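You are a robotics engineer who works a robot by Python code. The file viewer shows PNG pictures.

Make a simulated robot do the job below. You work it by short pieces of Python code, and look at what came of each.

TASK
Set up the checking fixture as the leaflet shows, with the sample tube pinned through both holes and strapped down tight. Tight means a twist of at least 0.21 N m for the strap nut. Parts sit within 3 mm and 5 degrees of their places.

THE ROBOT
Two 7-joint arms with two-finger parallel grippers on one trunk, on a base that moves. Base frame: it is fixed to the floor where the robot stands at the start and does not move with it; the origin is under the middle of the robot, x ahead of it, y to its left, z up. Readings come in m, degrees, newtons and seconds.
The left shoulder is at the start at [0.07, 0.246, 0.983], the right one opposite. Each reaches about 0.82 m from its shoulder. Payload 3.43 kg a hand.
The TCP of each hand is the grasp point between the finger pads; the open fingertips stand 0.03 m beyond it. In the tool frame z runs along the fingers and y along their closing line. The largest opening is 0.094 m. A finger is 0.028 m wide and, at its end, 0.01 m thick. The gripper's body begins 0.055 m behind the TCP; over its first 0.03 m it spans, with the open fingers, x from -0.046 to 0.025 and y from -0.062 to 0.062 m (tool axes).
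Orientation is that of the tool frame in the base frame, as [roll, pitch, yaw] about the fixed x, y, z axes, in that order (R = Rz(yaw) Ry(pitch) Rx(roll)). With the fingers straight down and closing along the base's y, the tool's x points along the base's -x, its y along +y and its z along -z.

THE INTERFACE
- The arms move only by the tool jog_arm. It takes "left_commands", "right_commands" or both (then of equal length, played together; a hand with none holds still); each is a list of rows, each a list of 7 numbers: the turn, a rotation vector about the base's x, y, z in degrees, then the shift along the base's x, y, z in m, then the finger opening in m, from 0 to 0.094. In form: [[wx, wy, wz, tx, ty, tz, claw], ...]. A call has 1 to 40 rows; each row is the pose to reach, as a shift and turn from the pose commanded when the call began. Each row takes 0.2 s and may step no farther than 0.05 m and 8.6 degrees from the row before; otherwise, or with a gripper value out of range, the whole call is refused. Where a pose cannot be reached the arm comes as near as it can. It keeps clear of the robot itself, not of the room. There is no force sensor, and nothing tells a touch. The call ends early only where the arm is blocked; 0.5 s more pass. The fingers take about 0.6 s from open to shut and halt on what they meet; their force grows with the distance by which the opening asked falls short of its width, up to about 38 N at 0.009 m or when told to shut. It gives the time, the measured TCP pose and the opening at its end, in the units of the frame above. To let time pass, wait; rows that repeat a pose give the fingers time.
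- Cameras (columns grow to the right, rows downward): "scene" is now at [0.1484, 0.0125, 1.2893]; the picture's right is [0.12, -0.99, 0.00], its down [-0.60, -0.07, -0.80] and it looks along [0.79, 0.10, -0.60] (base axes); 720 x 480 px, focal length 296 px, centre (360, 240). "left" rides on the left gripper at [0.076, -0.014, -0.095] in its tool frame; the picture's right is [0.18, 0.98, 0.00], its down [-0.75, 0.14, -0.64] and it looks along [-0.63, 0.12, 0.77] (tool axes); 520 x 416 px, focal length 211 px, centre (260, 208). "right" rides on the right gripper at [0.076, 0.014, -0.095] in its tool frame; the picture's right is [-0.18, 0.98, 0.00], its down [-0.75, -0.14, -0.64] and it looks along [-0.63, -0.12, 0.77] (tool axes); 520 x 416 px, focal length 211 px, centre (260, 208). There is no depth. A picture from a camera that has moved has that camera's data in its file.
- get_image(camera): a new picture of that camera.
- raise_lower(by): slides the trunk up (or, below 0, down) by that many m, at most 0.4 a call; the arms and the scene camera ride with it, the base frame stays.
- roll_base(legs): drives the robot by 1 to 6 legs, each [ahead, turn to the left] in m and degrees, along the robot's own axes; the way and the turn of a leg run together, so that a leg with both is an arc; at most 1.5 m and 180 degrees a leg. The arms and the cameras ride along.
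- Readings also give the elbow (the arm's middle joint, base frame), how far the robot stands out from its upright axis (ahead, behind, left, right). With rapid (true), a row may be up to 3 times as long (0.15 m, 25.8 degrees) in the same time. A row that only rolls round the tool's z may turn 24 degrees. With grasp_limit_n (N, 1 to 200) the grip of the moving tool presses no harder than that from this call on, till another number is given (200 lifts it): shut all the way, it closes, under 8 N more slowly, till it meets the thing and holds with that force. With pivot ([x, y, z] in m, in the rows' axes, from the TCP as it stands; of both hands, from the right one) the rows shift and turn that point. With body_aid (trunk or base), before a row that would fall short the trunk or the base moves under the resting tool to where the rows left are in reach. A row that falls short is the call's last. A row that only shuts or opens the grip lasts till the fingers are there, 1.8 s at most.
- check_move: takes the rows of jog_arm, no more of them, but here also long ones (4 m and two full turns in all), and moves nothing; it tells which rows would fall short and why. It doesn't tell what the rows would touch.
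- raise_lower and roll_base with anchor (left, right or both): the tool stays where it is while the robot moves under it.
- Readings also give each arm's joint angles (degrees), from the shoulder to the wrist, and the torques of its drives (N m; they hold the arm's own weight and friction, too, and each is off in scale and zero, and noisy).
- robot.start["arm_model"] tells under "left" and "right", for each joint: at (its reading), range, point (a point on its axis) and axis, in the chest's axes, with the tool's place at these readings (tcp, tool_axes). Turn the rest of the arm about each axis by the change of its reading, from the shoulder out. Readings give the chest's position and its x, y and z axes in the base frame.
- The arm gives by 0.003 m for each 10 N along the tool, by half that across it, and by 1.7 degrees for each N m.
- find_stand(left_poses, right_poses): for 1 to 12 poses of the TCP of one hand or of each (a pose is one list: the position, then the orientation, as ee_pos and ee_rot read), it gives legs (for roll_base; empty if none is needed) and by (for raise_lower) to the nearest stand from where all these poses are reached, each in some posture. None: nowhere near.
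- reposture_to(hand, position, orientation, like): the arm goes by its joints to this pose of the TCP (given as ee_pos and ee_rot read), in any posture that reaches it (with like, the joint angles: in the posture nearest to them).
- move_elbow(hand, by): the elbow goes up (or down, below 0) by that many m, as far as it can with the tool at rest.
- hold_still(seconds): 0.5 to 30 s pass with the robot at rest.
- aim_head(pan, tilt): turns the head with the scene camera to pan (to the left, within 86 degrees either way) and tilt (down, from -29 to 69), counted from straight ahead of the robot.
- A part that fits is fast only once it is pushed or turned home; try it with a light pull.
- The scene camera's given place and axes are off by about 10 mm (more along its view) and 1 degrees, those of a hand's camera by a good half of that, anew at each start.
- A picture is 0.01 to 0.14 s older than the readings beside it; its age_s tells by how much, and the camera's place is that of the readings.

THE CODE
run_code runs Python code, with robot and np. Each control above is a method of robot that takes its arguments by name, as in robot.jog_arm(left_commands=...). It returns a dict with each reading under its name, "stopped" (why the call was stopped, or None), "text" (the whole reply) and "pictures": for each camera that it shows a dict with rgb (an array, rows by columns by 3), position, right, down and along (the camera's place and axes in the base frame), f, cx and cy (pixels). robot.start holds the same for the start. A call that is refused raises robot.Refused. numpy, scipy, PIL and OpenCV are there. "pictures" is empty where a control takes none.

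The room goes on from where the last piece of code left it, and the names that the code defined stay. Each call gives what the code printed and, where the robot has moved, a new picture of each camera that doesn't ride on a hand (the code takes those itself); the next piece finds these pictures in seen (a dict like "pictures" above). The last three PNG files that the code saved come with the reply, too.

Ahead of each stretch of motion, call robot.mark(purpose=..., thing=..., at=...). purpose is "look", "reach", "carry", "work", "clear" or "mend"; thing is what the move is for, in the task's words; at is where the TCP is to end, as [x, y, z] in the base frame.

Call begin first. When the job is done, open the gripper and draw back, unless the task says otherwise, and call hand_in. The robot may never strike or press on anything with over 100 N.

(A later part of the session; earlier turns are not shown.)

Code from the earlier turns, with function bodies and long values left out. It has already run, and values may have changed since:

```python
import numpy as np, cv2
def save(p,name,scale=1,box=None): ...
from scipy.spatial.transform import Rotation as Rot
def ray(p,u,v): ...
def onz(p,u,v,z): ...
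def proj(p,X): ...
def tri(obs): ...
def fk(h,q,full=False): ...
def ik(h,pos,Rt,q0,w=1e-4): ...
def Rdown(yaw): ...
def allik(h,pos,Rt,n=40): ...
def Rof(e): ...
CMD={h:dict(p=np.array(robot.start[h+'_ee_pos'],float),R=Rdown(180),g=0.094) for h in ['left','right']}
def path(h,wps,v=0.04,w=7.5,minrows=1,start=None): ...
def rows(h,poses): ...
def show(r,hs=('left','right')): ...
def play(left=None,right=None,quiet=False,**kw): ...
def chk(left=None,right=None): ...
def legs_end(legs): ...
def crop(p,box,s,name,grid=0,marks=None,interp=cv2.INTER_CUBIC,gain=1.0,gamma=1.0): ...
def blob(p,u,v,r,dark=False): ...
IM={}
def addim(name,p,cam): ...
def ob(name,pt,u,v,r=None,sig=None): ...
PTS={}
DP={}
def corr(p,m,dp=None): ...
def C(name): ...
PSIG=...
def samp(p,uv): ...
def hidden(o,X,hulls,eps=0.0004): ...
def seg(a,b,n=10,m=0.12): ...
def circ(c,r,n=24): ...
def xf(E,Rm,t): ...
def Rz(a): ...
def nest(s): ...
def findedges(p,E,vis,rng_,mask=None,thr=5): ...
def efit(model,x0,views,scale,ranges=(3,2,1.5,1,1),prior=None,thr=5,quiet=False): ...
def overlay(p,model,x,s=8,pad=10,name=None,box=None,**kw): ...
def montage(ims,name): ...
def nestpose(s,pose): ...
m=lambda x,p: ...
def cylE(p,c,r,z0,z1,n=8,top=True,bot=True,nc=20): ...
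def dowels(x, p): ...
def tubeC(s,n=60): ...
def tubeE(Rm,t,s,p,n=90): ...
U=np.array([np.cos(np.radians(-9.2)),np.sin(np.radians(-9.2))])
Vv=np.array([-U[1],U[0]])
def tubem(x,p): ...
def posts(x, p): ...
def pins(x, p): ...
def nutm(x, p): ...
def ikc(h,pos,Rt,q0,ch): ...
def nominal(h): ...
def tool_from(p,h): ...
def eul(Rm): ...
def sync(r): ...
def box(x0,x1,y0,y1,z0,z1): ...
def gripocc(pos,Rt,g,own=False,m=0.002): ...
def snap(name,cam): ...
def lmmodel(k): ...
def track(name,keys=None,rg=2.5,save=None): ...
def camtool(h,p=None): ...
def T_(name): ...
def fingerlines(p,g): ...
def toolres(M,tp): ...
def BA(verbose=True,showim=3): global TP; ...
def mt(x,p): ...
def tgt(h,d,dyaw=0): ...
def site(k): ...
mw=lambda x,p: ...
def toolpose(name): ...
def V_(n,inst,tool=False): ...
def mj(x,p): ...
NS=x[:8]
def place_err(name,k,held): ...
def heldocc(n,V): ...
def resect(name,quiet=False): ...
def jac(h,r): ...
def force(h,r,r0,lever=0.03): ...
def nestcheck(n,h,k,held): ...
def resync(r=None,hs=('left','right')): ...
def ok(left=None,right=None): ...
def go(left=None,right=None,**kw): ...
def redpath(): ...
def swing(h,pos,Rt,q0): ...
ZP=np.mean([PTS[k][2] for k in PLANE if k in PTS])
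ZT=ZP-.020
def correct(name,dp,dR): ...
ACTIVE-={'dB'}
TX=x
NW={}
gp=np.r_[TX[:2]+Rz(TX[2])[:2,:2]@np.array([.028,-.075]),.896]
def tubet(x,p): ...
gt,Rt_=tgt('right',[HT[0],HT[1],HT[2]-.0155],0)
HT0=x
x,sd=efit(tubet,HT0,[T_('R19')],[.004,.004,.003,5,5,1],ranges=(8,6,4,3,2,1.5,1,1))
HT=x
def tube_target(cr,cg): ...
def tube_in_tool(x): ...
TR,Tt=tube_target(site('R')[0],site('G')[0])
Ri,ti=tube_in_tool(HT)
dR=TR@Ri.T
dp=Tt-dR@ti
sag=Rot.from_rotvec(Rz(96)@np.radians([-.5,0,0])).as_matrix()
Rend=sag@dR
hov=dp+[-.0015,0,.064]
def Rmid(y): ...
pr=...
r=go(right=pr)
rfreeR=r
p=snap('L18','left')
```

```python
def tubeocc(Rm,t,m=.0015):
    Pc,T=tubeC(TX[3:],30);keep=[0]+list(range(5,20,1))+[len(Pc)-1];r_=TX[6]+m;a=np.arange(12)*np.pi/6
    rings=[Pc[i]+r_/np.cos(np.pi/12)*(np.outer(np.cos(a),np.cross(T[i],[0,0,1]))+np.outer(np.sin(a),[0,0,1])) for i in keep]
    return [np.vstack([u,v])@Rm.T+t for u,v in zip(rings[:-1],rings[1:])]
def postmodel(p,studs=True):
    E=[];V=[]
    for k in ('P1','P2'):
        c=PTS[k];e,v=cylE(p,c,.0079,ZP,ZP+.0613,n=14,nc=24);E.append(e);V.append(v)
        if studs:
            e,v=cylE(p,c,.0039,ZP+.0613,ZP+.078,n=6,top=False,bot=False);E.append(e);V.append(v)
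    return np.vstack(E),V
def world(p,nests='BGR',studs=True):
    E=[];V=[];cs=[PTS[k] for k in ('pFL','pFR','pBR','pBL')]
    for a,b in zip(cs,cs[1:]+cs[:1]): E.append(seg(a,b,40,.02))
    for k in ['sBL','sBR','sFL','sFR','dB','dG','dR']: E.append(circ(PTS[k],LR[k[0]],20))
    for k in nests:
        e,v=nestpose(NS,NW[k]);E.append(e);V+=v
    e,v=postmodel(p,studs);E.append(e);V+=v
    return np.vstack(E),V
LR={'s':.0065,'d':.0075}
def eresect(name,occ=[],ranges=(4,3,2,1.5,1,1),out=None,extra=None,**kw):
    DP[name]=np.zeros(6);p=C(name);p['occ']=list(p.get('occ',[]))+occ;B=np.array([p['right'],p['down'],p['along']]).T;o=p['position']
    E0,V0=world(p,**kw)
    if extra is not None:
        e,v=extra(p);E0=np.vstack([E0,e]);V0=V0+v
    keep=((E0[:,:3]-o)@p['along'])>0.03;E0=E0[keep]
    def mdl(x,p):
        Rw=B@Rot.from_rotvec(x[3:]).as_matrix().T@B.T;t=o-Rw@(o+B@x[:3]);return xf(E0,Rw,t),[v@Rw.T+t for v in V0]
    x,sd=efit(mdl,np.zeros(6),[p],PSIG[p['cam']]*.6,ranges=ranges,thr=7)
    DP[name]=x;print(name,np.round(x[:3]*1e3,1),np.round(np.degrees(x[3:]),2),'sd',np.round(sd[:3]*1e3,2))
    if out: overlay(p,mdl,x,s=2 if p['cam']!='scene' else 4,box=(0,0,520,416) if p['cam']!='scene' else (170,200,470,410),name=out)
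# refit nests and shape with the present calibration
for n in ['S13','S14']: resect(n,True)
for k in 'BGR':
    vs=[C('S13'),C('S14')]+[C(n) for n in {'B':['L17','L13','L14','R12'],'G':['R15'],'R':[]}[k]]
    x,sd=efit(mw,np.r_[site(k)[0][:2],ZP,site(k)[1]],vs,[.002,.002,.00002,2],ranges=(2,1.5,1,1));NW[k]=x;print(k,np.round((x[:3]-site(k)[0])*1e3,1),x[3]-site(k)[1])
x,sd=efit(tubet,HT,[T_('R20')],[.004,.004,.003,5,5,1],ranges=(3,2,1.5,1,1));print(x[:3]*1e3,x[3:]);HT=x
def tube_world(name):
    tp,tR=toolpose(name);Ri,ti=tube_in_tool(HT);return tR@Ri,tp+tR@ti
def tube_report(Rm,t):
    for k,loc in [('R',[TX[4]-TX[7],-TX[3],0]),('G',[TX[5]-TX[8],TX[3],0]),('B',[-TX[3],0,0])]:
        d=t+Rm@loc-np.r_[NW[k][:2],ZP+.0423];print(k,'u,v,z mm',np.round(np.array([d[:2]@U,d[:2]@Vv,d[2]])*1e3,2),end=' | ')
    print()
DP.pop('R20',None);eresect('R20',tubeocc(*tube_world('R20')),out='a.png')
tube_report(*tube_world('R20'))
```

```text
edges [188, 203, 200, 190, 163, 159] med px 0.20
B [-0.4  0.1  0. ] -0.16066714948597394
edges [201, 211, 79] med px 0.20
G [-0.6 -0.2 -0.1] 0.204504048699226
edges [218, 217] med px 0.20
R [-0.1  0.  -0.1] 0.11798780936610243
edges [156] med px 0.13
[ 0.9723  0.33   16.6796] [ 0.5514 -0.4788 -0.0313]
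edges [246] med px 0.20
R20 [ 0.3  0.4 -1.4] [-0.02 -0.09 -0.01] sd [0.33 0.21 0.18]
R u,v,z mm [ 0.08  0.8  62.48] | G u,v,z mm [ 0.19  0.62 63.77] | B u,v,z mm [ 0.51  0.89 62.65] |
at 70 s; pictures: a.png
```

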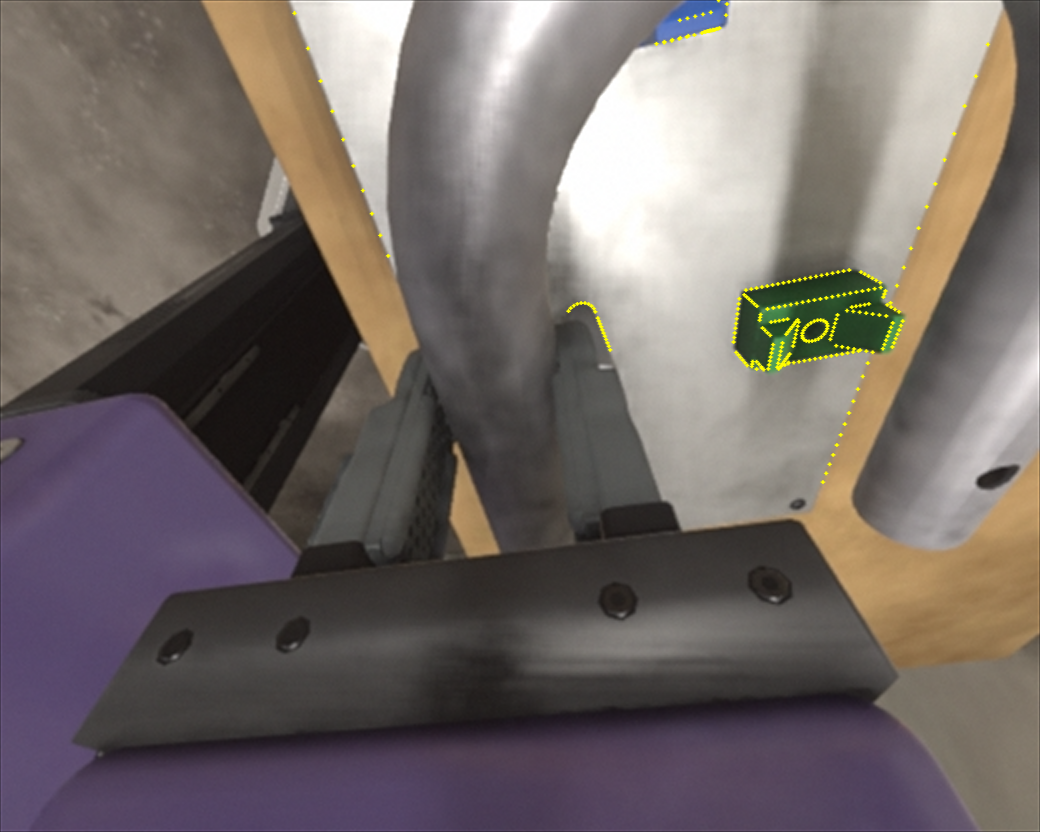

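```python
def tube_cmd(name,dz):
    TR,Tt=tube_target(NW['R'][:3],NW['G'][:3]);Ri,ti=tube_in_tool(HT);dR=TR@Ri.T;dp=Tt-dR@ti+[0,0,dz]
    return correct(name,dp,dR)
p1,R1_=tube_cmd('R20',.004)
robot.mark(purpose='carry',thing='sample tube',at=(p1-[0,0,.004]).tolist())
r=go(right=path('right',[(p1+[0,0,.02],R1_,None,.009),(p1,None,None,.005)]));force('right',r,rfreeR,.015)
snap('R21','right');snap('S16','scene')
x,sd=efit(tubet,HT,[T_('R21')],[.004,.004,.003,5,5,1],ranges=(3,2,1.5,1,1));print(x[:3]*1e3,x[3:]);HT=x
eresect('R21',tubeocc(*tube_world('R21')),out='a.png');tube_report(*tube_world('R21'))
IM['S16']['occ']=IM['S16']['occ']+tubeocc(*tube_world('R21'));track('S16',['sFL','sFR','sBR','dG','dR','n1','n2']);resect('S16')
Rw,tw=tube_world('R21');p=C('S16');p['occ']=p['occ'][:14]
mdl=lambda x,p: tubeE(Rz(x[2])@Rw,tw+[x[0],x[1],0],TX[3:],p,180)
overlay(p,mdl,np.zeros(3),s=6,box=(270,230,460,390),name='b.png')
```

```text
t 72.5 stopped None chest [0.3882, 0.0421, 1.1123]
right [0.6793, 0.1543, 0.944] [179.4, -0.7, 80.7] g 0.0368 err [ 2.3  0.1 -0.3] [-0.1  0.2 -0.1] 
  q [114.6, -10.6, 80.2, 100.5, 86.6, 85.5, -8.8] tq [13.53, 6.05, 10.31, -5.15, -0.57, -0.44, -0.06]
force on hand [ 0.4 -0.3  1. ] moment [ 0.03  0.05 -0.01]
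edges [158] med px 0.19
[ 1.0824  0.3355 16.5751] [ 0.6195 -0.5274  0.0078]
edges [114] med px 0.17
R21 [-0.8 -0.1  0.9] [-0.5  -0.01  0.06] sd [0.23 0.26 0.12]
R u,v,z mm [-0.48 -0.48  4.53] | G u,v,z mm [-0.41 -0.61  3.48] | B u,v,z mm [-0.16 -0.37  2.91] | 
S16 sBR[-0.1, 0.1] sFL[0.0, 0.1] sFR[0.1, 0.1]
S16 3 pts rms 0.04 [-0.1 -0.1 -0.1] [ 0.01  0.   -0.  ]
at 73 s; pictures: scene, a.png, b.png
```

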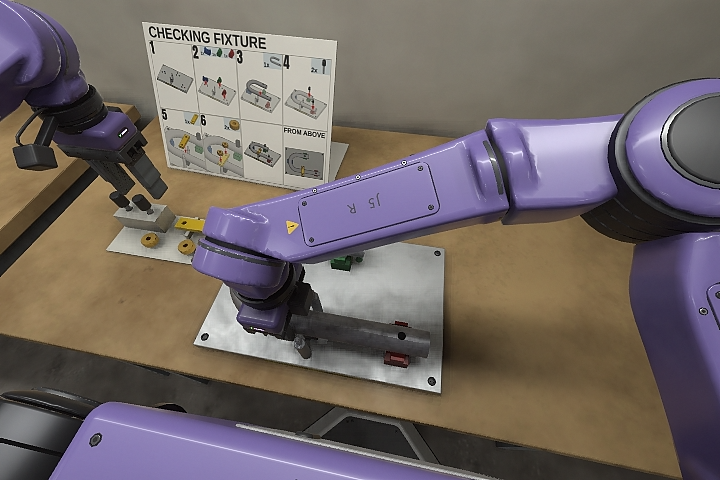

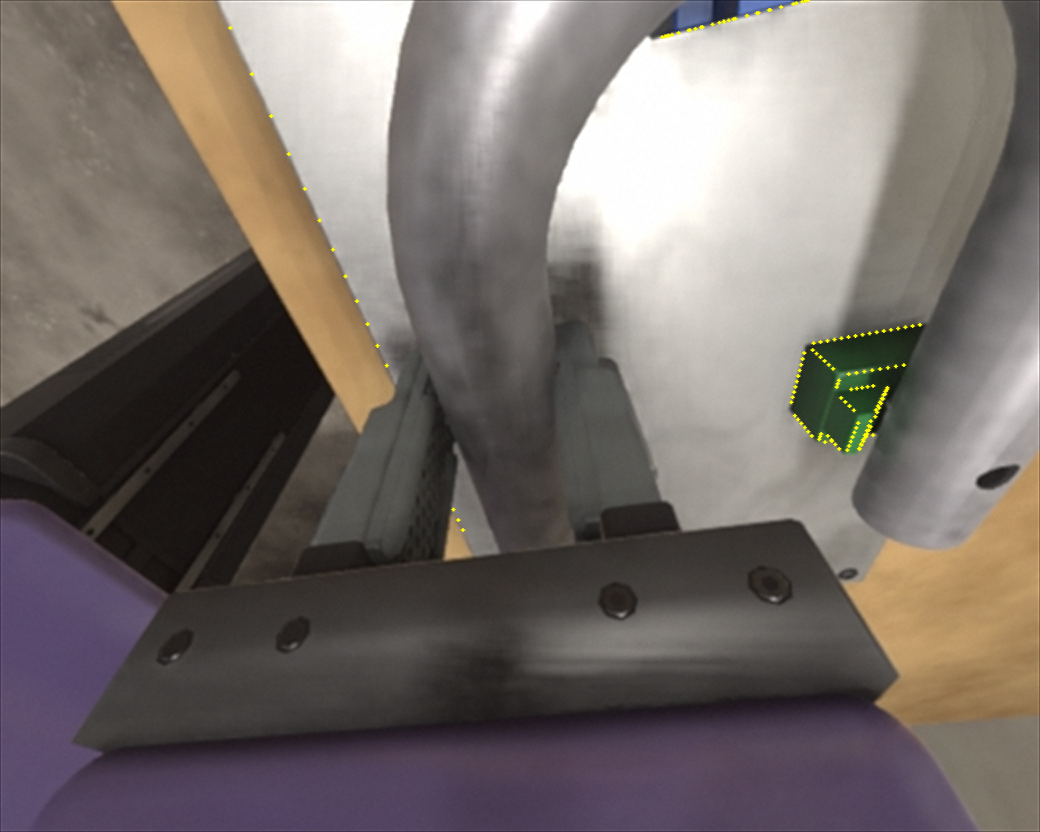

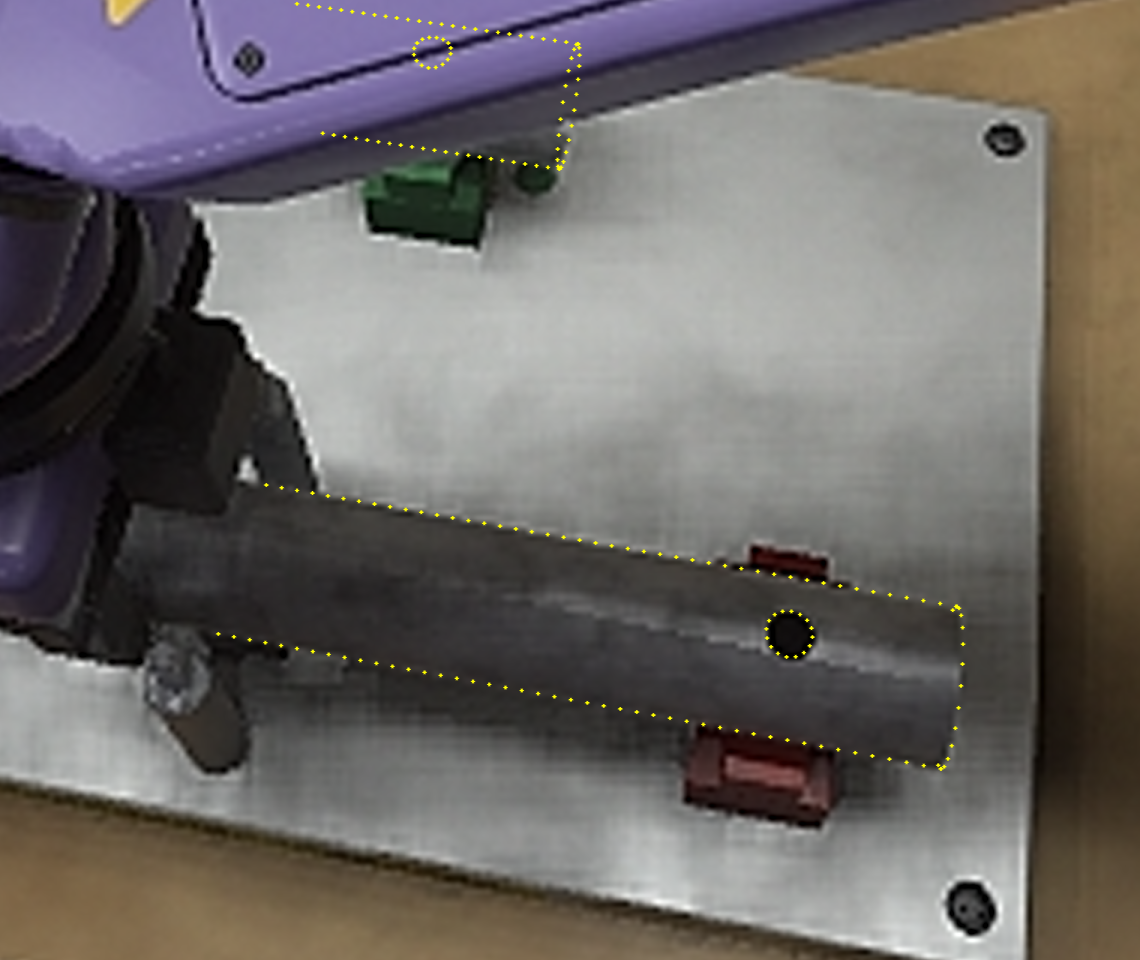

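```python
c=CMD['right'];p2=c['p']+np.r_[U*.0004+Vv*.0004,-.0065];R2_=Rot.from_rotvec(np.r_[Vv,0]*np.radians(.7)).as_matrix()@c['R']
r=go(right=path('right',[(p2,R2_,None,.002)]));force('right',r,rfreeR,.015)
snap('R22','right')
x,sd=efit(tubet,HT,[T_('R22')],[.004,.004,.003,5,5,1],ranges=(3,2,1.5,1,1));print(x[:3]*1e3,x[3:]);HT=x
eresect('R22',tubeocc(*tube_world('R22')));tube_report(*tube_world('R22'))
```

```text
t 73.5 stopped None chest [0.3876, 0.042, 1.1125]
right [0.6787, 0.1562, 0.941] [179.4, -0.6, 80.8] g 0.0368 err [1.2 1.7 3.2] [-0.3 -0.5  0. ] 
  q [114.3, -10.8, 79.8, 100.3, 86.4, 85.2, -8.7] tq [12.29, 4.53, 8.28, -4.18, -0.22, -0.18, -0.18]
force on hand [1.8 0.8 6.3] moment [ 0.04  0.02 -0.06]
edges [156] med px 0.20
[ 0.9926  0.3217 16.6517] [ 0.604  -0.7364 -0.0218]
edges [104] med px 0.17
R22 [ 0.7 -0.2  0.1] [-0.3  -0.02  0.22] sd [0.22 0.27 0.11]
R u,v,z mm [-0.55 -0.    1.25] | G u,v,z mm [-0.69  0.13  0.8 ] | B u,v,z mm [-0.71  0.24 -0.17] |
at 74 s; pictures: scene
```

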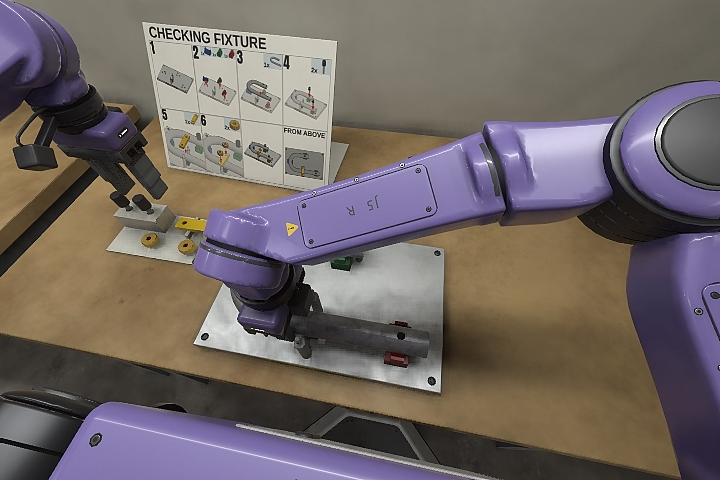

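```python
c=CMD['right'];p3=c['p']+[0,0,.001]
robot.mark(purpose='clear',thing='sample tube',at=[.80,-.27,1.04])
pr=[(p3,c['R'],.034),(p3,c['R'],.04),(p3,c['R'],.046),(p3,c['R'],.052),(p3,c['R'],.052)]
pr+=path('right',[(p3+[0,0,.03],None,None,.015),(p3+[0,0,.075],Rdown(80.8),None,.025),((.74,0.0,1.04),Rdown(55),None),((.80,-.27,1.04),Rdown(10),None)],start=pr[-1])
r=go(right=pr)
robot.mark(purpose='reach',thing='pin',at=[.904,.482,.96])
r=robot.roll_base(legs=[[-0.10,0]]);print(r['stopped'],r['robot x, y, heading'],r['chest position']);resync(r)
CH=np.array(r['chest position']);CA=np.array(r['chest axes']).T
snap('S17','scene');snap('L19','left');snap('R23','right')
IM['S17']['occ']=IM['S17']['occ']+tubeocc(Rw,tw);ACTIVE-={'dG','dR'}
track('S17');resect('S17')
def tubew(x,p): return tubeE(Rz(x[2]),np.array([x[0],x[1],x[3]]),TX[3:],p,180)
p=C('S17');p['occ']=[]
x,sd=efit(tubew,[tw[0],tw[1],eul(Rw)[2],ZP+.0423],[p],[.003,.003,1,.00005],ranges=(2,1.5,1,1));TW=x
tube_report(Rz(x[2]),np.r_[x[:2],x[3]])
overlay(p,tubew,x,s=6,name='a.png')
```

```text
t 78.3 stopped None chest [0.3888, 0.0428, 1.1122]
right [0.8019, -0.2701, 1.0397] [-179.9, 0.2, 10.1] g 0.0514 err [ 1.9 -0.1 -0.3] [0.1 0.2 0.1] 
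  q [133.2, 56.8, 59.5, 111.1, 78.8, 107.7, -5.5] tq [13.65, -4.15, 7.81, -3.55, -0.05, -0.1, -0.08]
None [0.2898, 0.0555, -9.0] [0.2882, 0.0573, 1.1127]
left [0.7625 0.4245 1.0418] [179.6885  -0.0198 170.9511] [170.5, 84.9, 26.1, 109.9, -32.1, -130.8, 70.1] elbow [0.4734, 0.5676, 1.1474]
right [ 0.7007 -0.2534  1.0395] [179.814   -0.1128  10.0842] [133.1, 56.6, 59.5, 111.1, 78.7, 107.7, -5.4] elbow [0.4267, -0.4444, 1.2258]
S17 P1[0.2, 0.1] P2[-0.0, 0.1] n1[-0.1, -0.1] n2[-0.2, -0.2] sBL[-0.0, -0.0] sBR[-0.0, 0.1] sFL[-0.0, 0.0] sFR[-0.1, -0.0] st1[-0.1, -0.0] st2[0.1, 0.0]
S17 10 pts rms 0.08 [-0.2 -0.1 -0. ] [-0.01  0.02 -0.01]
edges [412] med px 0.10
R u,v,z mm [ 0.17 -0.05  0.  ] | G u,v,z mm [ 0.1 -0.   0. ] | B u,v,z mm [0.17 0.15 0.  ] |
at 80 s; pictures: scene, a.png
```

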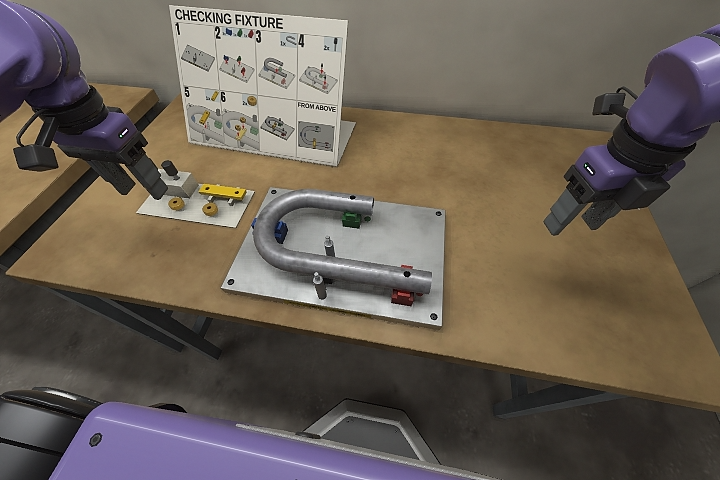

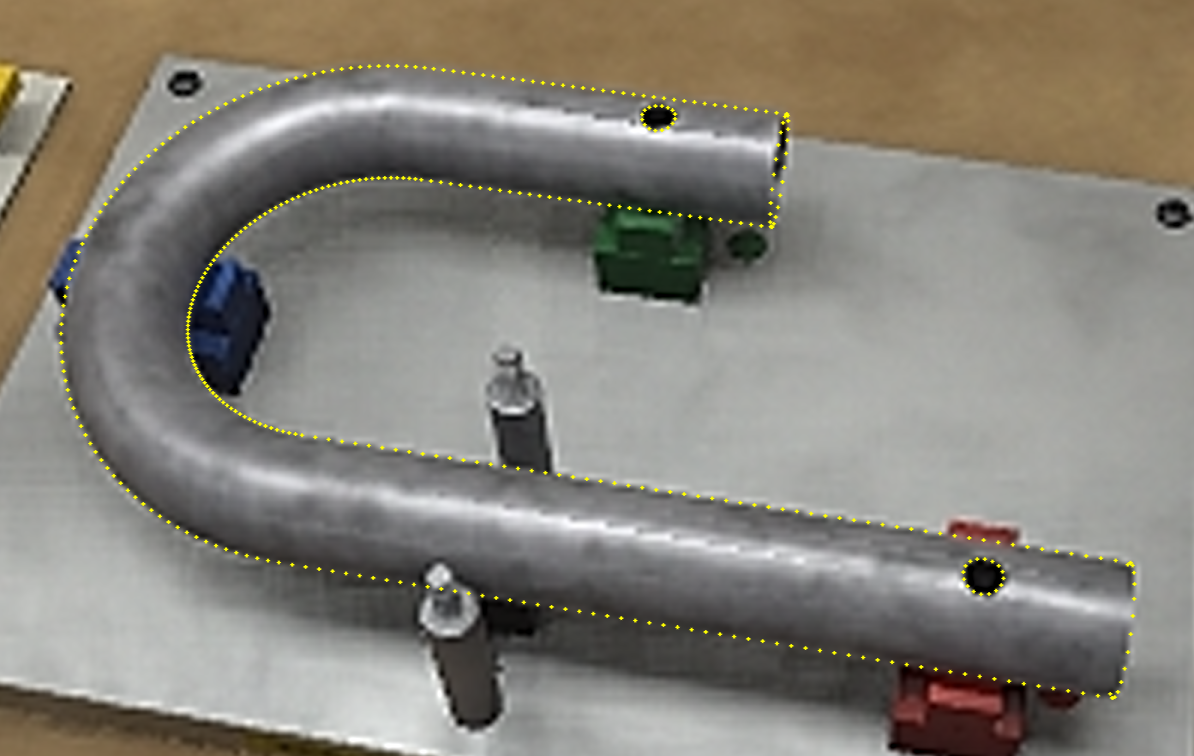

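```python
def toloc(p,Rm,t):
    return dict(position=Rm.T@(p['position']-t))
def pinE(p,Rm,t,s,shaft,tip=False):
    # local origin: centre of the knob's top, z up. s: rk,hk,rs
    q=toloc(p,Rm,t);e,v=cylE(q,(0,0),s[0],-s[1],0,n=14,nc=28);E=[e];V=[v]
    e,v=cylE(q,(0,0),s[2],-s[1]-shaft,-s[1],n=int(shaft*700)+3,top=False,bot=tip);E.append(e);V.append(v)
    return xf(np.vstack(E),Rm,t),[v@Rm.T+t for v in V]
def pinw(x,p):
    E=[];V=[]
    for i in (0,5):
        e,v=pinE(p,Rot.from_rotvec(np.radians([x[i+3],x[i+4],0])).as_matrix(),x[i:i+3],x[10:13],.015);E.append(e);V+=v
    return np.vstack(E),V
ACTIVE|={'dB'};track('L18');ACTIVE-={'dB'};track('L19');resect('L18');resect('L19')
vs=[C(n) for n in ['L2','L18','L19','S2','S3','S14']]
for p in vs[:3]: p['occ']=[v for v in p['occ']]
A=tri([(C('S2'),86,244.3),(C('L2'),311,202)])[0];B=tri([(C('S2'),110,246.3),(C('L2'),282,197.8)])[0]
x,sd=efit(pinw,np.r_[A,0,0,B,0,0,.0105,.026,.0048],vs,[.002,.002,.002,1,1]*2+[.001,.002,.001],ranges=(3,2,1.5,1,1));PW=x;print(x[:5],x[5:10],x[10:]*1e3,sd)
montage([overlay(p,pinw,x,s=7) for p in [vs[1],vs[2],vs[3]]],'a.png')
print(PTS['pbFL'],PTS['pbFR'],PTS['trFR'],ZT)
```

```text
L18 dB[-0.2, 0.2] n1[0.6, 0.7] n2[0.4, 0.5] sBL[-0.1, 0.5] st1[0.4, 0.7] st2[-0.1, 0.7]
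L19 n2[0.1, -0.0] st1[0.2, 0.0]
L18 6 pts rms 0.08 [-0.3 -0.9  0.9] [ 0.05  0.01 -0.06]
L19 2 pts rms 0.04 [-0.1  0.   0.1] [ 0.   -0.02  0.01]
edges [134, 99, 34, 179, 174, 161] med px 0.10
[ 0.9152  0.5312  0.9461 -0.2032  0.0211] [ 0.9071  0.4827  0.9463 -0.3335  0.0989] [10.5906 26.1577  4.9305] [0.0002 0.0002 0.0002 0.3884 0.3795 0.0002 0.0001 0.0002 0.3598 0.393  0.     0.0001 0.0001]
[0.8972 0.556  0.9035] [0.8819 0.463  0.9043] [0.8005 0.3346 0.8624] 0.860211531283574
at 80 s; pictures: a.png
```

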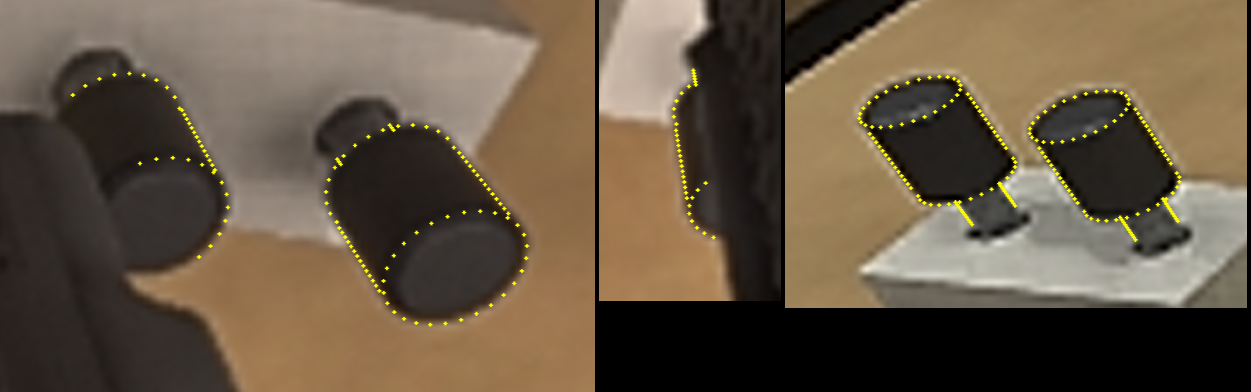

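```python
PS=PW[10:13]
pin1=PW[5:8].copy();pin2=PW[0:3].copy()
def pint(x,p,shaft=.014,tip=False):
    return pinE(p,Rot.from_rotvec(np.radians([x[3],x[4],0])).as_matrix()@np.diag([1,-1,-1]),x[:3],PS,shaft,tip)
robot.mark(purpose='reach',thing='pin',at=(pin1+[0,0,.007]).tolist())
Rl=Rot.from_rotvec(np.radians([-.0,0,0])).as_matrix()@Rdown(171)
r=go(path('left',[(pin1+[-.02,-.008,.058],Rl,.036),(pin1+[0,0,.04],None,None,.015)],v=.035));rfreeL=r
p=snap('L20','left')
x,sd=efit(pint,[0,0,.04,0,0],[T_('L20')],[.004,.004,.003,.2,.2],ranges=(5,4,3,2,1.5,1,1));print(x[:3]*1e3,x[3:],sd);HP=x
overlay(T_('L20'),pint,x,s=4,box=(160,100,360,270),name='a.png',gamma=.7)
```

```text
t 81.7 stopped None chest [0.2897, 0.0582, 1.1105]
left [0.9086, 0.4835, 0.986] [-179.8, -0.2, 171.0] g 0.0366 err [ 1.5  0.8 -0.3] [-0.2  0.2  0. ] 
  q [129.0, 59.0, 40.5, 67.7, -35.1, -101.7, 30.6] tq [11.66, -6.09, 9.31, -2.55, -0.06, 0.06, 0.0]
edges [70] med px 0.12
[ 3.2448 -0.255  37.5165] [ 0.0221 -2.137 ] [0.0003 0.0001 0.0005 0.1727 0.411 ]
at 82 s; pictures: scene, a.png
```

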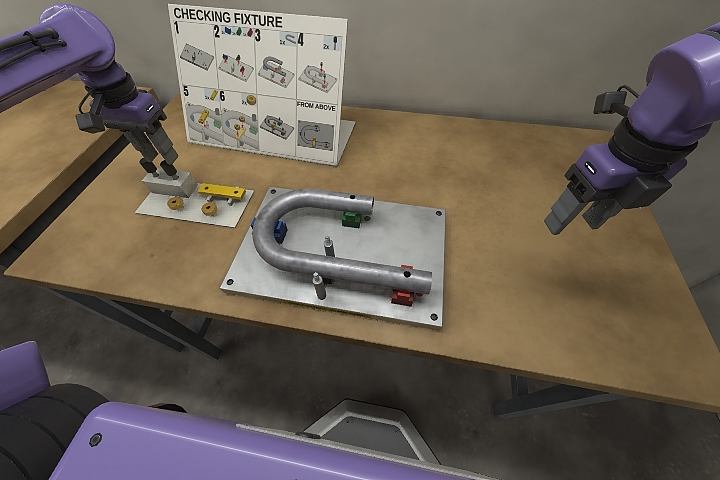

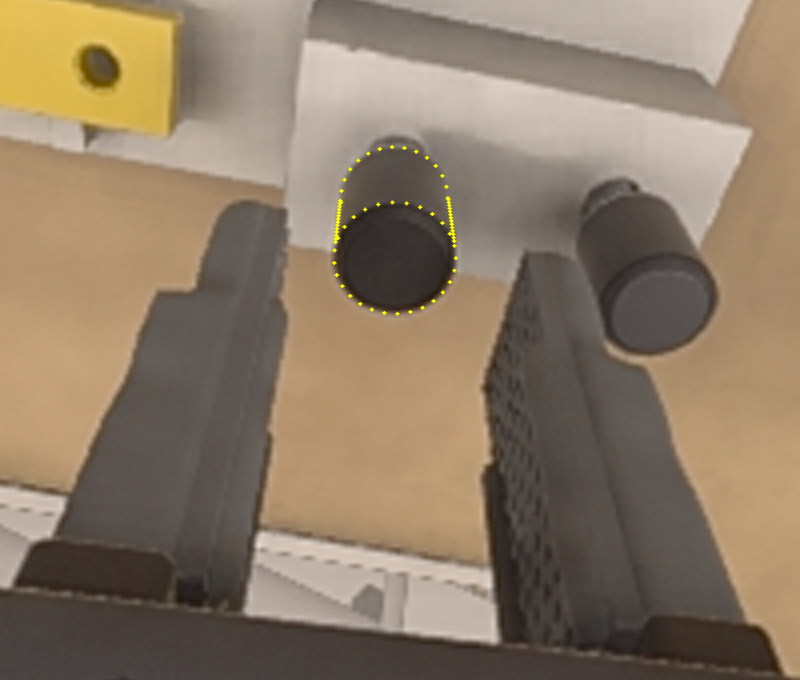

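```python
track('L20');resect('L20')
vs=[C(n) for n in ['L20','L2','L18','S2','S14']]
x,sd=efit(pinw,PW,vs,[.002,.002,.002,1,1]*2+[.001,.002,.001],ranges=(3,2,1.5,1,1));PW=x;print(x[:5],x[5:10],x[10:]*1e3)
tp,tR=toolpose('L20');print(tp,eul(tR),'pin in tool',tR.T@(x[5:8]-tp)*1e3)
def pint2(x,p): return pinE(p,np.diag([1.,-1,-1]),x[:3],[x[3],x[4],PS[2]],.014)
z0=(tR.T@(x[5:8]-tp))[2]
x,sd=efit(pint2,[.002,0,z0,.0107,.026],[T_('L20')],[.004,.004,.00001,.001,.003],ranges=(3,2,1.5,1,1));print(x*1e3);HP=x
montage([overlay(vs[0],pinw,PW,s=7,gamma=.7),overlay(T_('L20'),pint2,x,s=7,gamma=.7)],'a.png')
```

```text
L20 n1[-0.3, -0.2] n2[-0.5, -0.4] st1[-0.1, -0.6] st2[0.3, -0.1]
L20 4 pts rms 0.21 [ 0.4  0.3 -0.4] [-0.07 -0.07  0.03]
edges [112, 133, 97, 180, 160] med px 0.10
[ 0.9151  0.5313  0.946   0.1489 -0.4623] [ 0.9067  0.4825  0.9464 -0.0017 -0.6683] [10.647  26.0407  4.8764]
[0.909  0.4824 0.9858] [-179.8027   -0.1161  170.9021] pin in tool [ 2.111  -0.1531 39.3467]
edges [65] med px 0.09
[ 2.2265 -0.0823 39.3467 10.8155 24.1203]
at 82 s; pictures: a.png
```

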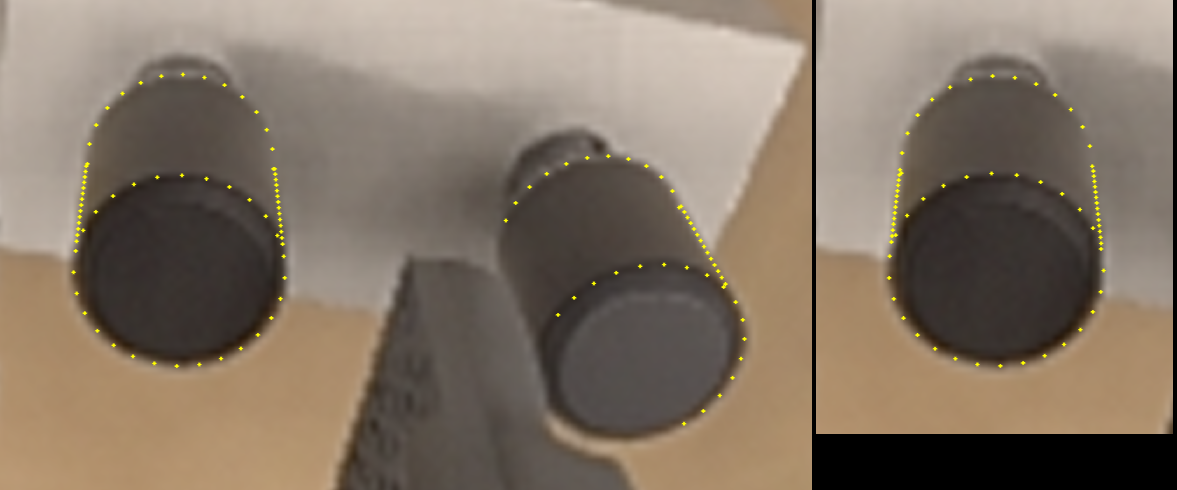

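```python
PS=np.array([.0108,.0242,.0049])
gp1,Rp=correct('L20',PW[5:8]+[0,0,.0074],Rdown(171));print((gp1-CMD['left']['p'])*1e3)
pl=path('left',[(gp1,Rp,None)],v=.011);pl+=[(gp1,Rp,.036),(gp1,Rp,0.0),(gp1,Rp,0.0)]
robot.mark(purpose='reach',thing='pin',at=gp1.tolist())
r=go(pl)
snap('L21','left')
x,sd=efit(pint,[0,0,.0074,0,0],[T_('L21')],[.003,.001,.0002,.2,.2],ranges=(4,3,2,1.5,1,1));print(x[:3]*1e3,x[3:]);HP=x
def tubehole(k):
    loc={'R':[TX[4]-TX[7],-TX[3],0],'G':[TX[5]-TX[8],TX[3],0]}[k]
    return np.r_[TW[:2],ZP+.0613]+Rz(TW[2])@loc
hG=tubehole('G');off=gp1-(PW[5:8]+[0,0,.0074]);print(hG,off)
hv=hG+off+[0,0,.033+.057+.016]
pl=path('left',[(gp1+[0,0,.012],None,None,.008),(gp1+[0,0,.052],None,None,.016),(gp1+[-.015,-.06,.095],None,None,.03),(hv+[.008,.04,.004],None,None,.038),(hv,None,None,.018)])
robot.mark(purpose='carry',thing='pin',at=(hG+[0,0,.033]).tolist())
r=go(pl);rfreeL=r
p=snap('L22','left');save(p,'a.png',2);p=snap('R24','right');save(p,'b.png',2);snap('S18','scene');
```

```text
[ -2.2088   0.0614 -31.9416]
t 83.5 stopped None chest [0.2897, 0.0583, 1.1105]
left [0.9076, 0.4822, 0.9538] [179.8, -0.1, 171.1] g 0.0206 err [ 2.7 -0.5 -0.6] [0.  0.2 0. ] 
  q [126.9, 60.0, 39.2, 70.0, -38.3, -96.3, 29.4] tq [11.11, -6.08, 9.37, -2.93, 0.0, -0.09, 0.0]
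edges [28] med px 0.07
[0.1687 0.0735 7.284 ] [0.0167 0.0076]
[0.8186 0.08   0.9415] [-0.0018  0.0002  0.0005]
t 87.5 stopped None chest [0.2896, 0.0592, 1.1125]
left [0.8185, 0.0794, 1.0464] [179.8, 0.0, 171.1] g 0.0205 err [ 1.7 -0.9 -1.6] [0.  0.1 0. ] 
  q [134.3, 22.0, 51.8, 88.8, -20.6, -92.4, 75.3] tq [12.08, 0.91, 8.67, -4.22, -0.05, 0.11, -0.01]
at 87 s; pictures: scene, a.png, b.png
```

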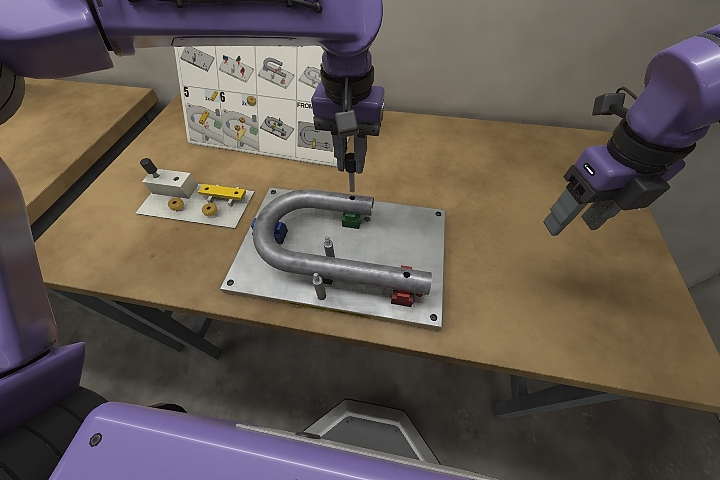

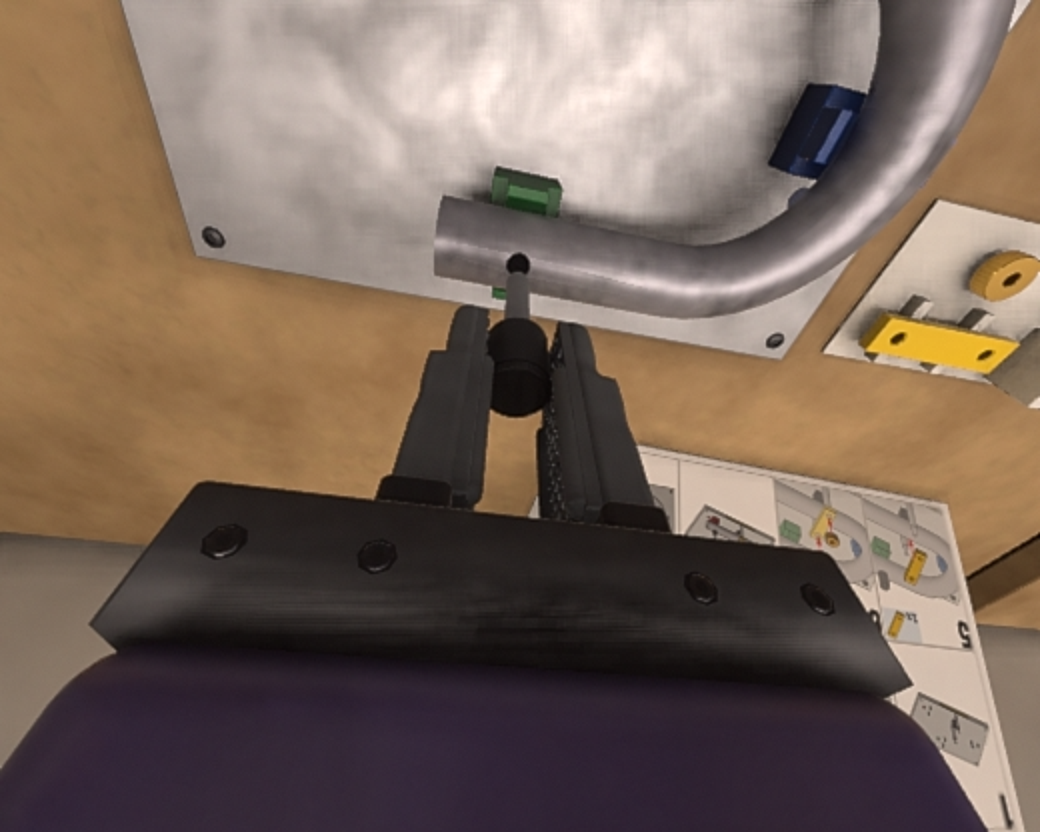

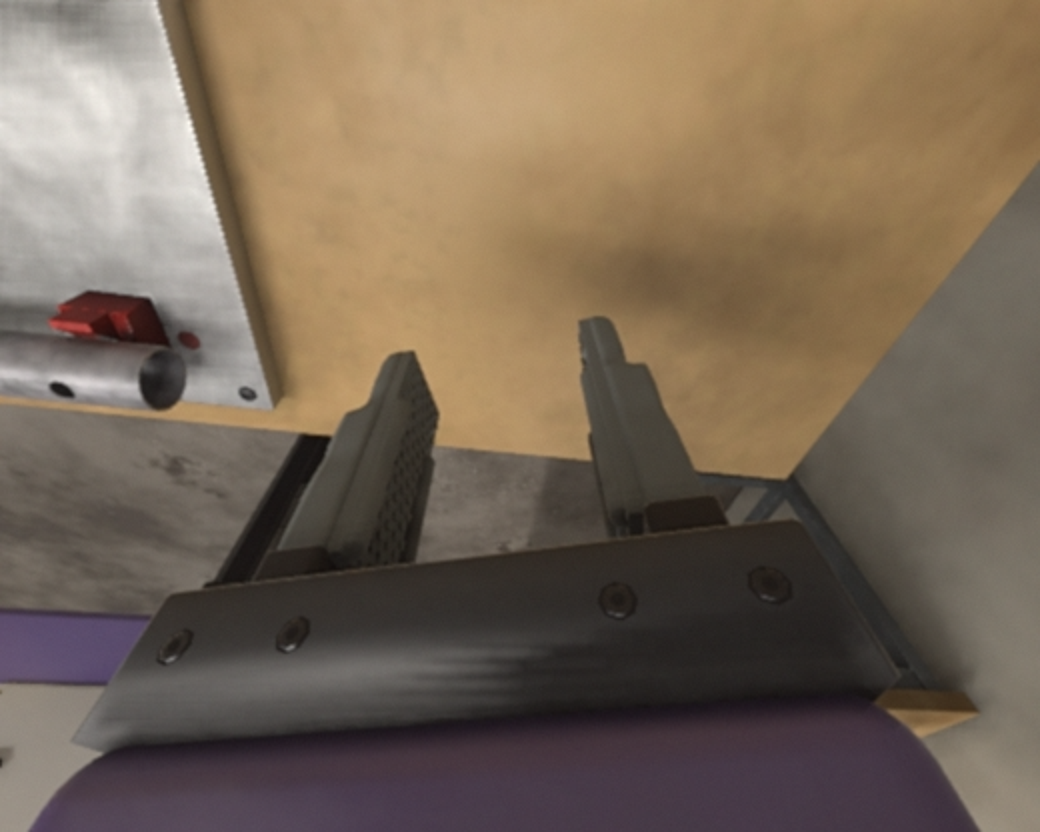

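```python
TWR=lambda: (Rz(TW[2]),np.r_[TW[:2],TW[3]])
def tubeextra(p): return tubeE(*TWR(),TX[3:],p,180)[0],[]
def pinocc(name,HP):
    tp,tR=toolpose(name);return [box(HP[0]-.012,HP[0]+.012,-.012,.012,HP[2]-.002,HP[2]+.027)@tR.T+tp,box(HP[0]-.006,HP[0]+.006,-.006,.006,HP[2],HP[2]+.085)@tR.T+tp]
def shrunk(): return tubeocc(*TWR(),m=-.0012)
IM['L22']['occ']+=tubeocc(*TWR());track('L22',['sBR','sBL','st1','st2','n2']);IM['L22']['occ']=IM['L22']['occ'][:-15]
resect('L22');tp,tR=toolpose('L22');print(tp,eul(tR),tR.T@(hG-tp)*1e3)
eresect('L22',shrunk()+pinocc('L22',HP),extra=tubeextra,out='a.png');tp,tR=toolpose('L22');print(tp,eul(tR),tR.T@(hG-tp)*1e3)
def pinL(x,p): return pint(x,p,x[5],True)
x,sd=efit(pinL,np.r_[HP,.055],[T_('L22')],[.0005,.0005,.0003,.3,.15,.004],ranges=(3,2,1.5,1,1));print(x[:3]*1e3,x[3:],sd);HPL=x
track('S18',['sBR','sBL','sFL','sFR','n1','n2','st1','st2']);resect('S18')
def pinS(x,p): 
    E,V=pinL(x,camtool('left')|{'position':tR.T@(p['position']-tp)});return xf(E,tR,tp),[v@tR.T+tp for v in V]
ps=C('S18');ps['occ']=[]
montage([overlay(T_('L22'),pinL,x,s=9,box=(232,115,288,215),gamma=.6),crop(T_('L22'),(232,115,288,215),9,None,gamma=.6),overlay(ps,pinS,x,s=15,box=(335,147,370,207))],'b.png')
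```

```text
L22 n2[1.4, -0.7] sBL[0.6, -0.5] sBR[0.4, -0.4] st1[1.2, -0.6] st2[0.4, -0.4]
L22 5 pts rms 0.17 [0.2 0.3 0.1] [-0.06 -0.13 -0.  ]
[0.8185 0.0791 1.0481] [179.793   -0.0409 171.0839] [ -0.1214   0.5135 106.5489]
edges [386] med px 0.20
L22 [ 0.6  0.6 -0.3] [-0.02 -0.26  0.03] sd [0.27 0.21 0.14]
[0.8184 0.0792 1.0485] [179.8745  -0.0715 170.9793] [ -0.2878   0.5875 107.0218]
Traceback (most recent call last):
  File "code55", line 11, in <module>
    x,sd=efit(pinL,np.r_[HP,.055],[T_('L22')],[.0005,.0005,.0003,.3,.15,.004],ranges=(3,2,1.5,1,1));print(x[:3]*1e3,x[3:],sd);HPL=x
         ~~~~^^^^^^^^^^^^^^^^^^^^^^^^^^^^^^^^^^^^^^^^^^^^^^^^^^^^^^^^^^^^^^^^^^^^^^^^^^^^^^^^^^^^^^
  File "code13", line 65, in efit
    s=least_squares(f,x,x_scale=scale,loss='cauchy',f_scale=1.0*max(1,rg));x=s.x
  File "code13", line 62, in f
    E,_=model(y,p);res.append((((proj(p,E[ok,:3])-uv[ok])*n[ok]).sum(1))*w[ok]/0.3)
                                        ~^^^^^^^
IndexError: boolean index did not match indexed array along axis 0; size of axis is 184 but size of corresponding boolean axis is 186
at 87 s; pictures: a.png
```

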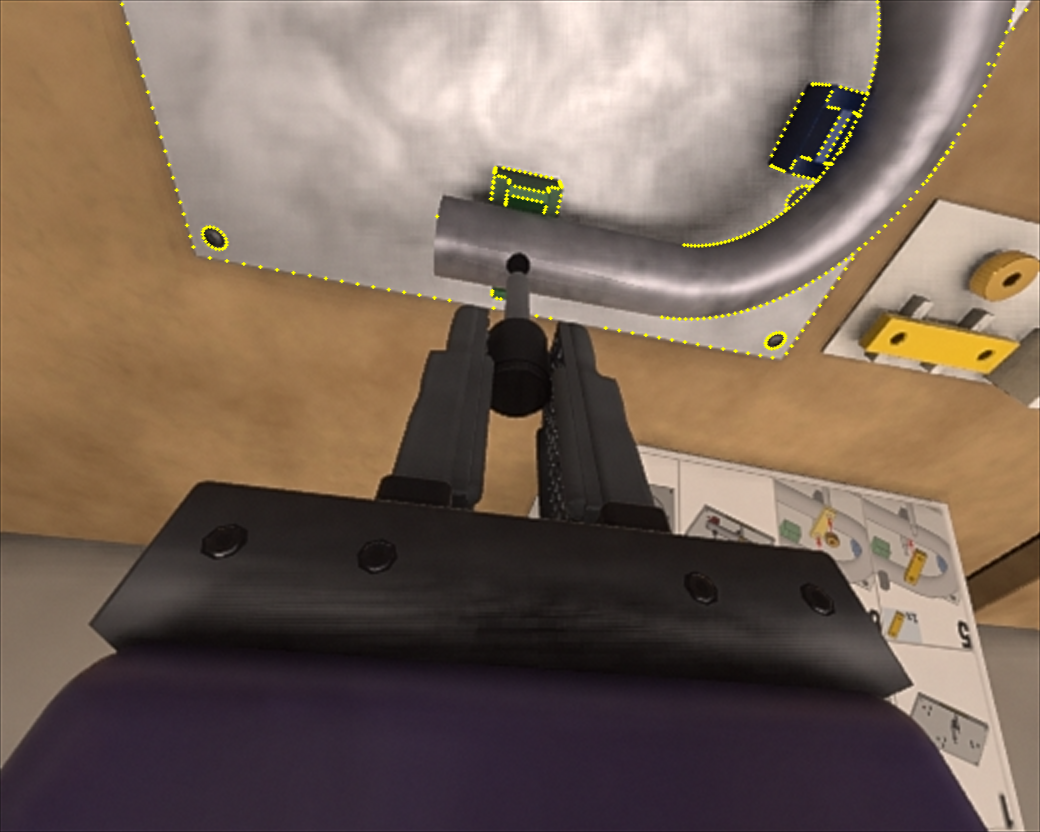

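```python
def pinE(p,Rm,t,s,shaft,tip=False):
    q=toloc(p,Rm,t);e,v=cylE(q,(0,0),s[0],-s[1],0,n=14,nc=28);E=[e];V=[v]
    e,v=cylE(q,(0,0),s[2],-s[1]-shaft,-s[1],n=36 if tip else 12,top=False,bot=tip);E.append(e);V.append(v)
    return xf(np.vstack(E),Rm,t),[v@Rm.T+t for v in V]
def shrunk(): return tubeocc(*TWR(),m=-.0025)
eresect('L22',shrunk()+pinocc('L22',HP),extra=tubeextra,out='a.png');tp,tR=toolpose('L22');print(tp,eul(tR),tR.T@(hG-tp)*1e3)
x,sd=efit(pinL,np.r_[HP,.055],[T_('L22')],[.0005,.0005,.0003,.3,.15,.004],ranges=(3,2,1.5,1,1));print(x[:3]*1e3,x[3:],sd);HPL=x
track('S18',['sBR','sBL','sFL','sFR','n1','n2','st1','st2']);resect('S18')
def pinS(x,p): 
    E,V=pinL(x,{'position':tR.T@(p['position']-tp)});return xf(E,tR,tp),[v@tR.T+tp for v in V]
ps=C('S18');ps['occ']=[]
hm=lambda x,p:(tubeE(*TWR(),TX[3:],p,400)[0],[])
montage([overlay(T_('L22'),pinL,x,s=9,box=(232,115,288,215),gamma=.6),overlay(C('L22'),hm,x,s=9,box=(232,115,288,215),gamma=.6),crop(T_('L22'),(232,115,288,215),9,None,gamma=.6),overlay(ps,pinS,x,s=15,box=(335,147,370,207))],'b.png')
```

```text
edges [389] med px 0.20
L22 [ 0.6  0.6 -0.3] [-0.02 -0.26  0.03] sd [0.27 0.21 0.14]
[0.8184 0.0792 1.0485] [179.8765  -0.0695 170.9787] [ -0.287    0.5821 107.0146]
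edges [92] med px 0.09
[ 0.5118 -0.194   6.7507] [-0.3172  0.0319  0.0541] [0.0003 0.0001 0.0005 0.1365 0.1516 0.0006]
S18 n1[-0.1, 0.0] n2[-0.0, -0.1] sBL[-0.0, -0.1] sBR[-0.1, 0.0] sFL[-0.1, 0.2] sFR[-0.1, 0.1] st1[-0.0, -0.1] st2[-0.0, 0.1]
S18 8 pts rms 0.06 [ 0.1 -0.2  0.1] [-0.01  0.   -0.01]
at 87 s; pictures: a.png
```

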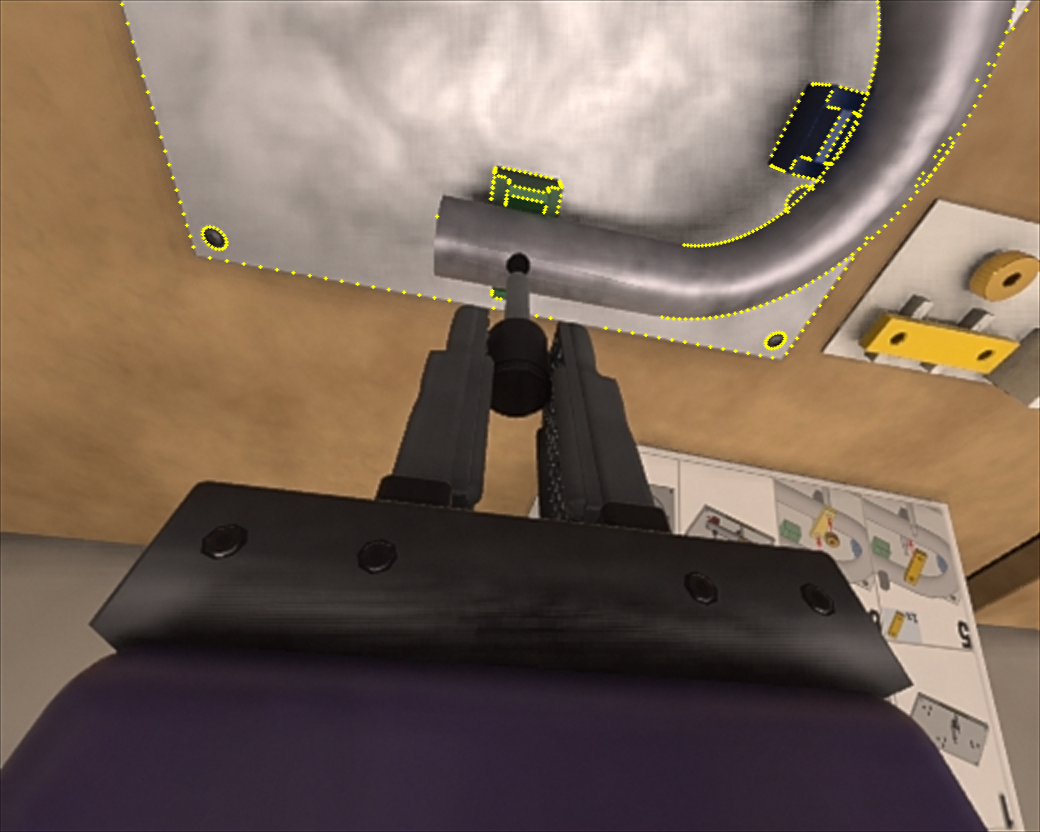

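```python
def ov2(p,E,box,s,**kw):
    o=crop(p,box,s,None,**kw)
    for q in (proj(p,E[:,:3])-box[:2])*s-.5: cv2.circle(o,(int(round(q[0]*16)),int(round(q[1]*16))),22,(255,255,0),-1,cv2.LINE_AA,4)
    return o
bx=(232,115,288,215)
def holefit(name,k):
    p=T_(name);tp,tR=toolpose(name);h=tubehole(k);Rm,t=TWR()
    e=circ((0,0,0),TX[9],32);e[:,2]=np.sqrt(TX[6]**2-e[:,1]**2)-TX[6];e=xf(xf(e,Rm,h-tp),tR.T,np.zeros(3));c=tR.T@(h-tp)
    p['occ']=p['occ']+[box(-.005,.005,-.005,.005,0,.088)]
    mdl=lambda x,p:(e+[x[0],x[1],0,0,0,0],[])
    x,sd=efit(mdl,[0,0],[p],[.002,.002],ranges=(2,1.5,1,1));c=c+[x[0],x[1],0];print('hole in tool',c*1e3);return c,mdl(x,p)[0]
hc,e=holefit('L22','G')
def pintip(x):
    Rm=Rot.from_rotvec(np.radians([x[3],x[4],0])).as_matrix();return x[:3]+Rm@[0,0,PS[1]+x[5]]
print('tip',pintip(HPL)*1e3)
montage([overlay(T_('L22'),pinL,HPL,s=9,box=bx,gamma=.6),ov2(T_('L22'),e,bx,9,gamma=.6),crop(T_('L22'),bx,9,None,gamma=.6),ov2(ps,pinS(HPL,ps)[0],(335,147,370,207),15)],'b.png')
```

```text
edges [22] med px 0.06
hole in tool [ -0.0852   0.6426 107.0146]
tip [ 0.5554  0.2394 85.0439]
at 87 s; pictures: none, as the robot has not moved
```

```python
montage([overlay(T_('L22'),pinL,HPL,s=8,box=bx,gamma=.6),ov2(T_('L22'),e,bx,8,gamma=.6),crop(T_('L22'),bx,8,None,gamma=.6),ov2(ps,pinS(HPL,ps)[0],(340,147,365,207),13)],'b.png')
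```

```text
at 87 s; pictures: b.png
```

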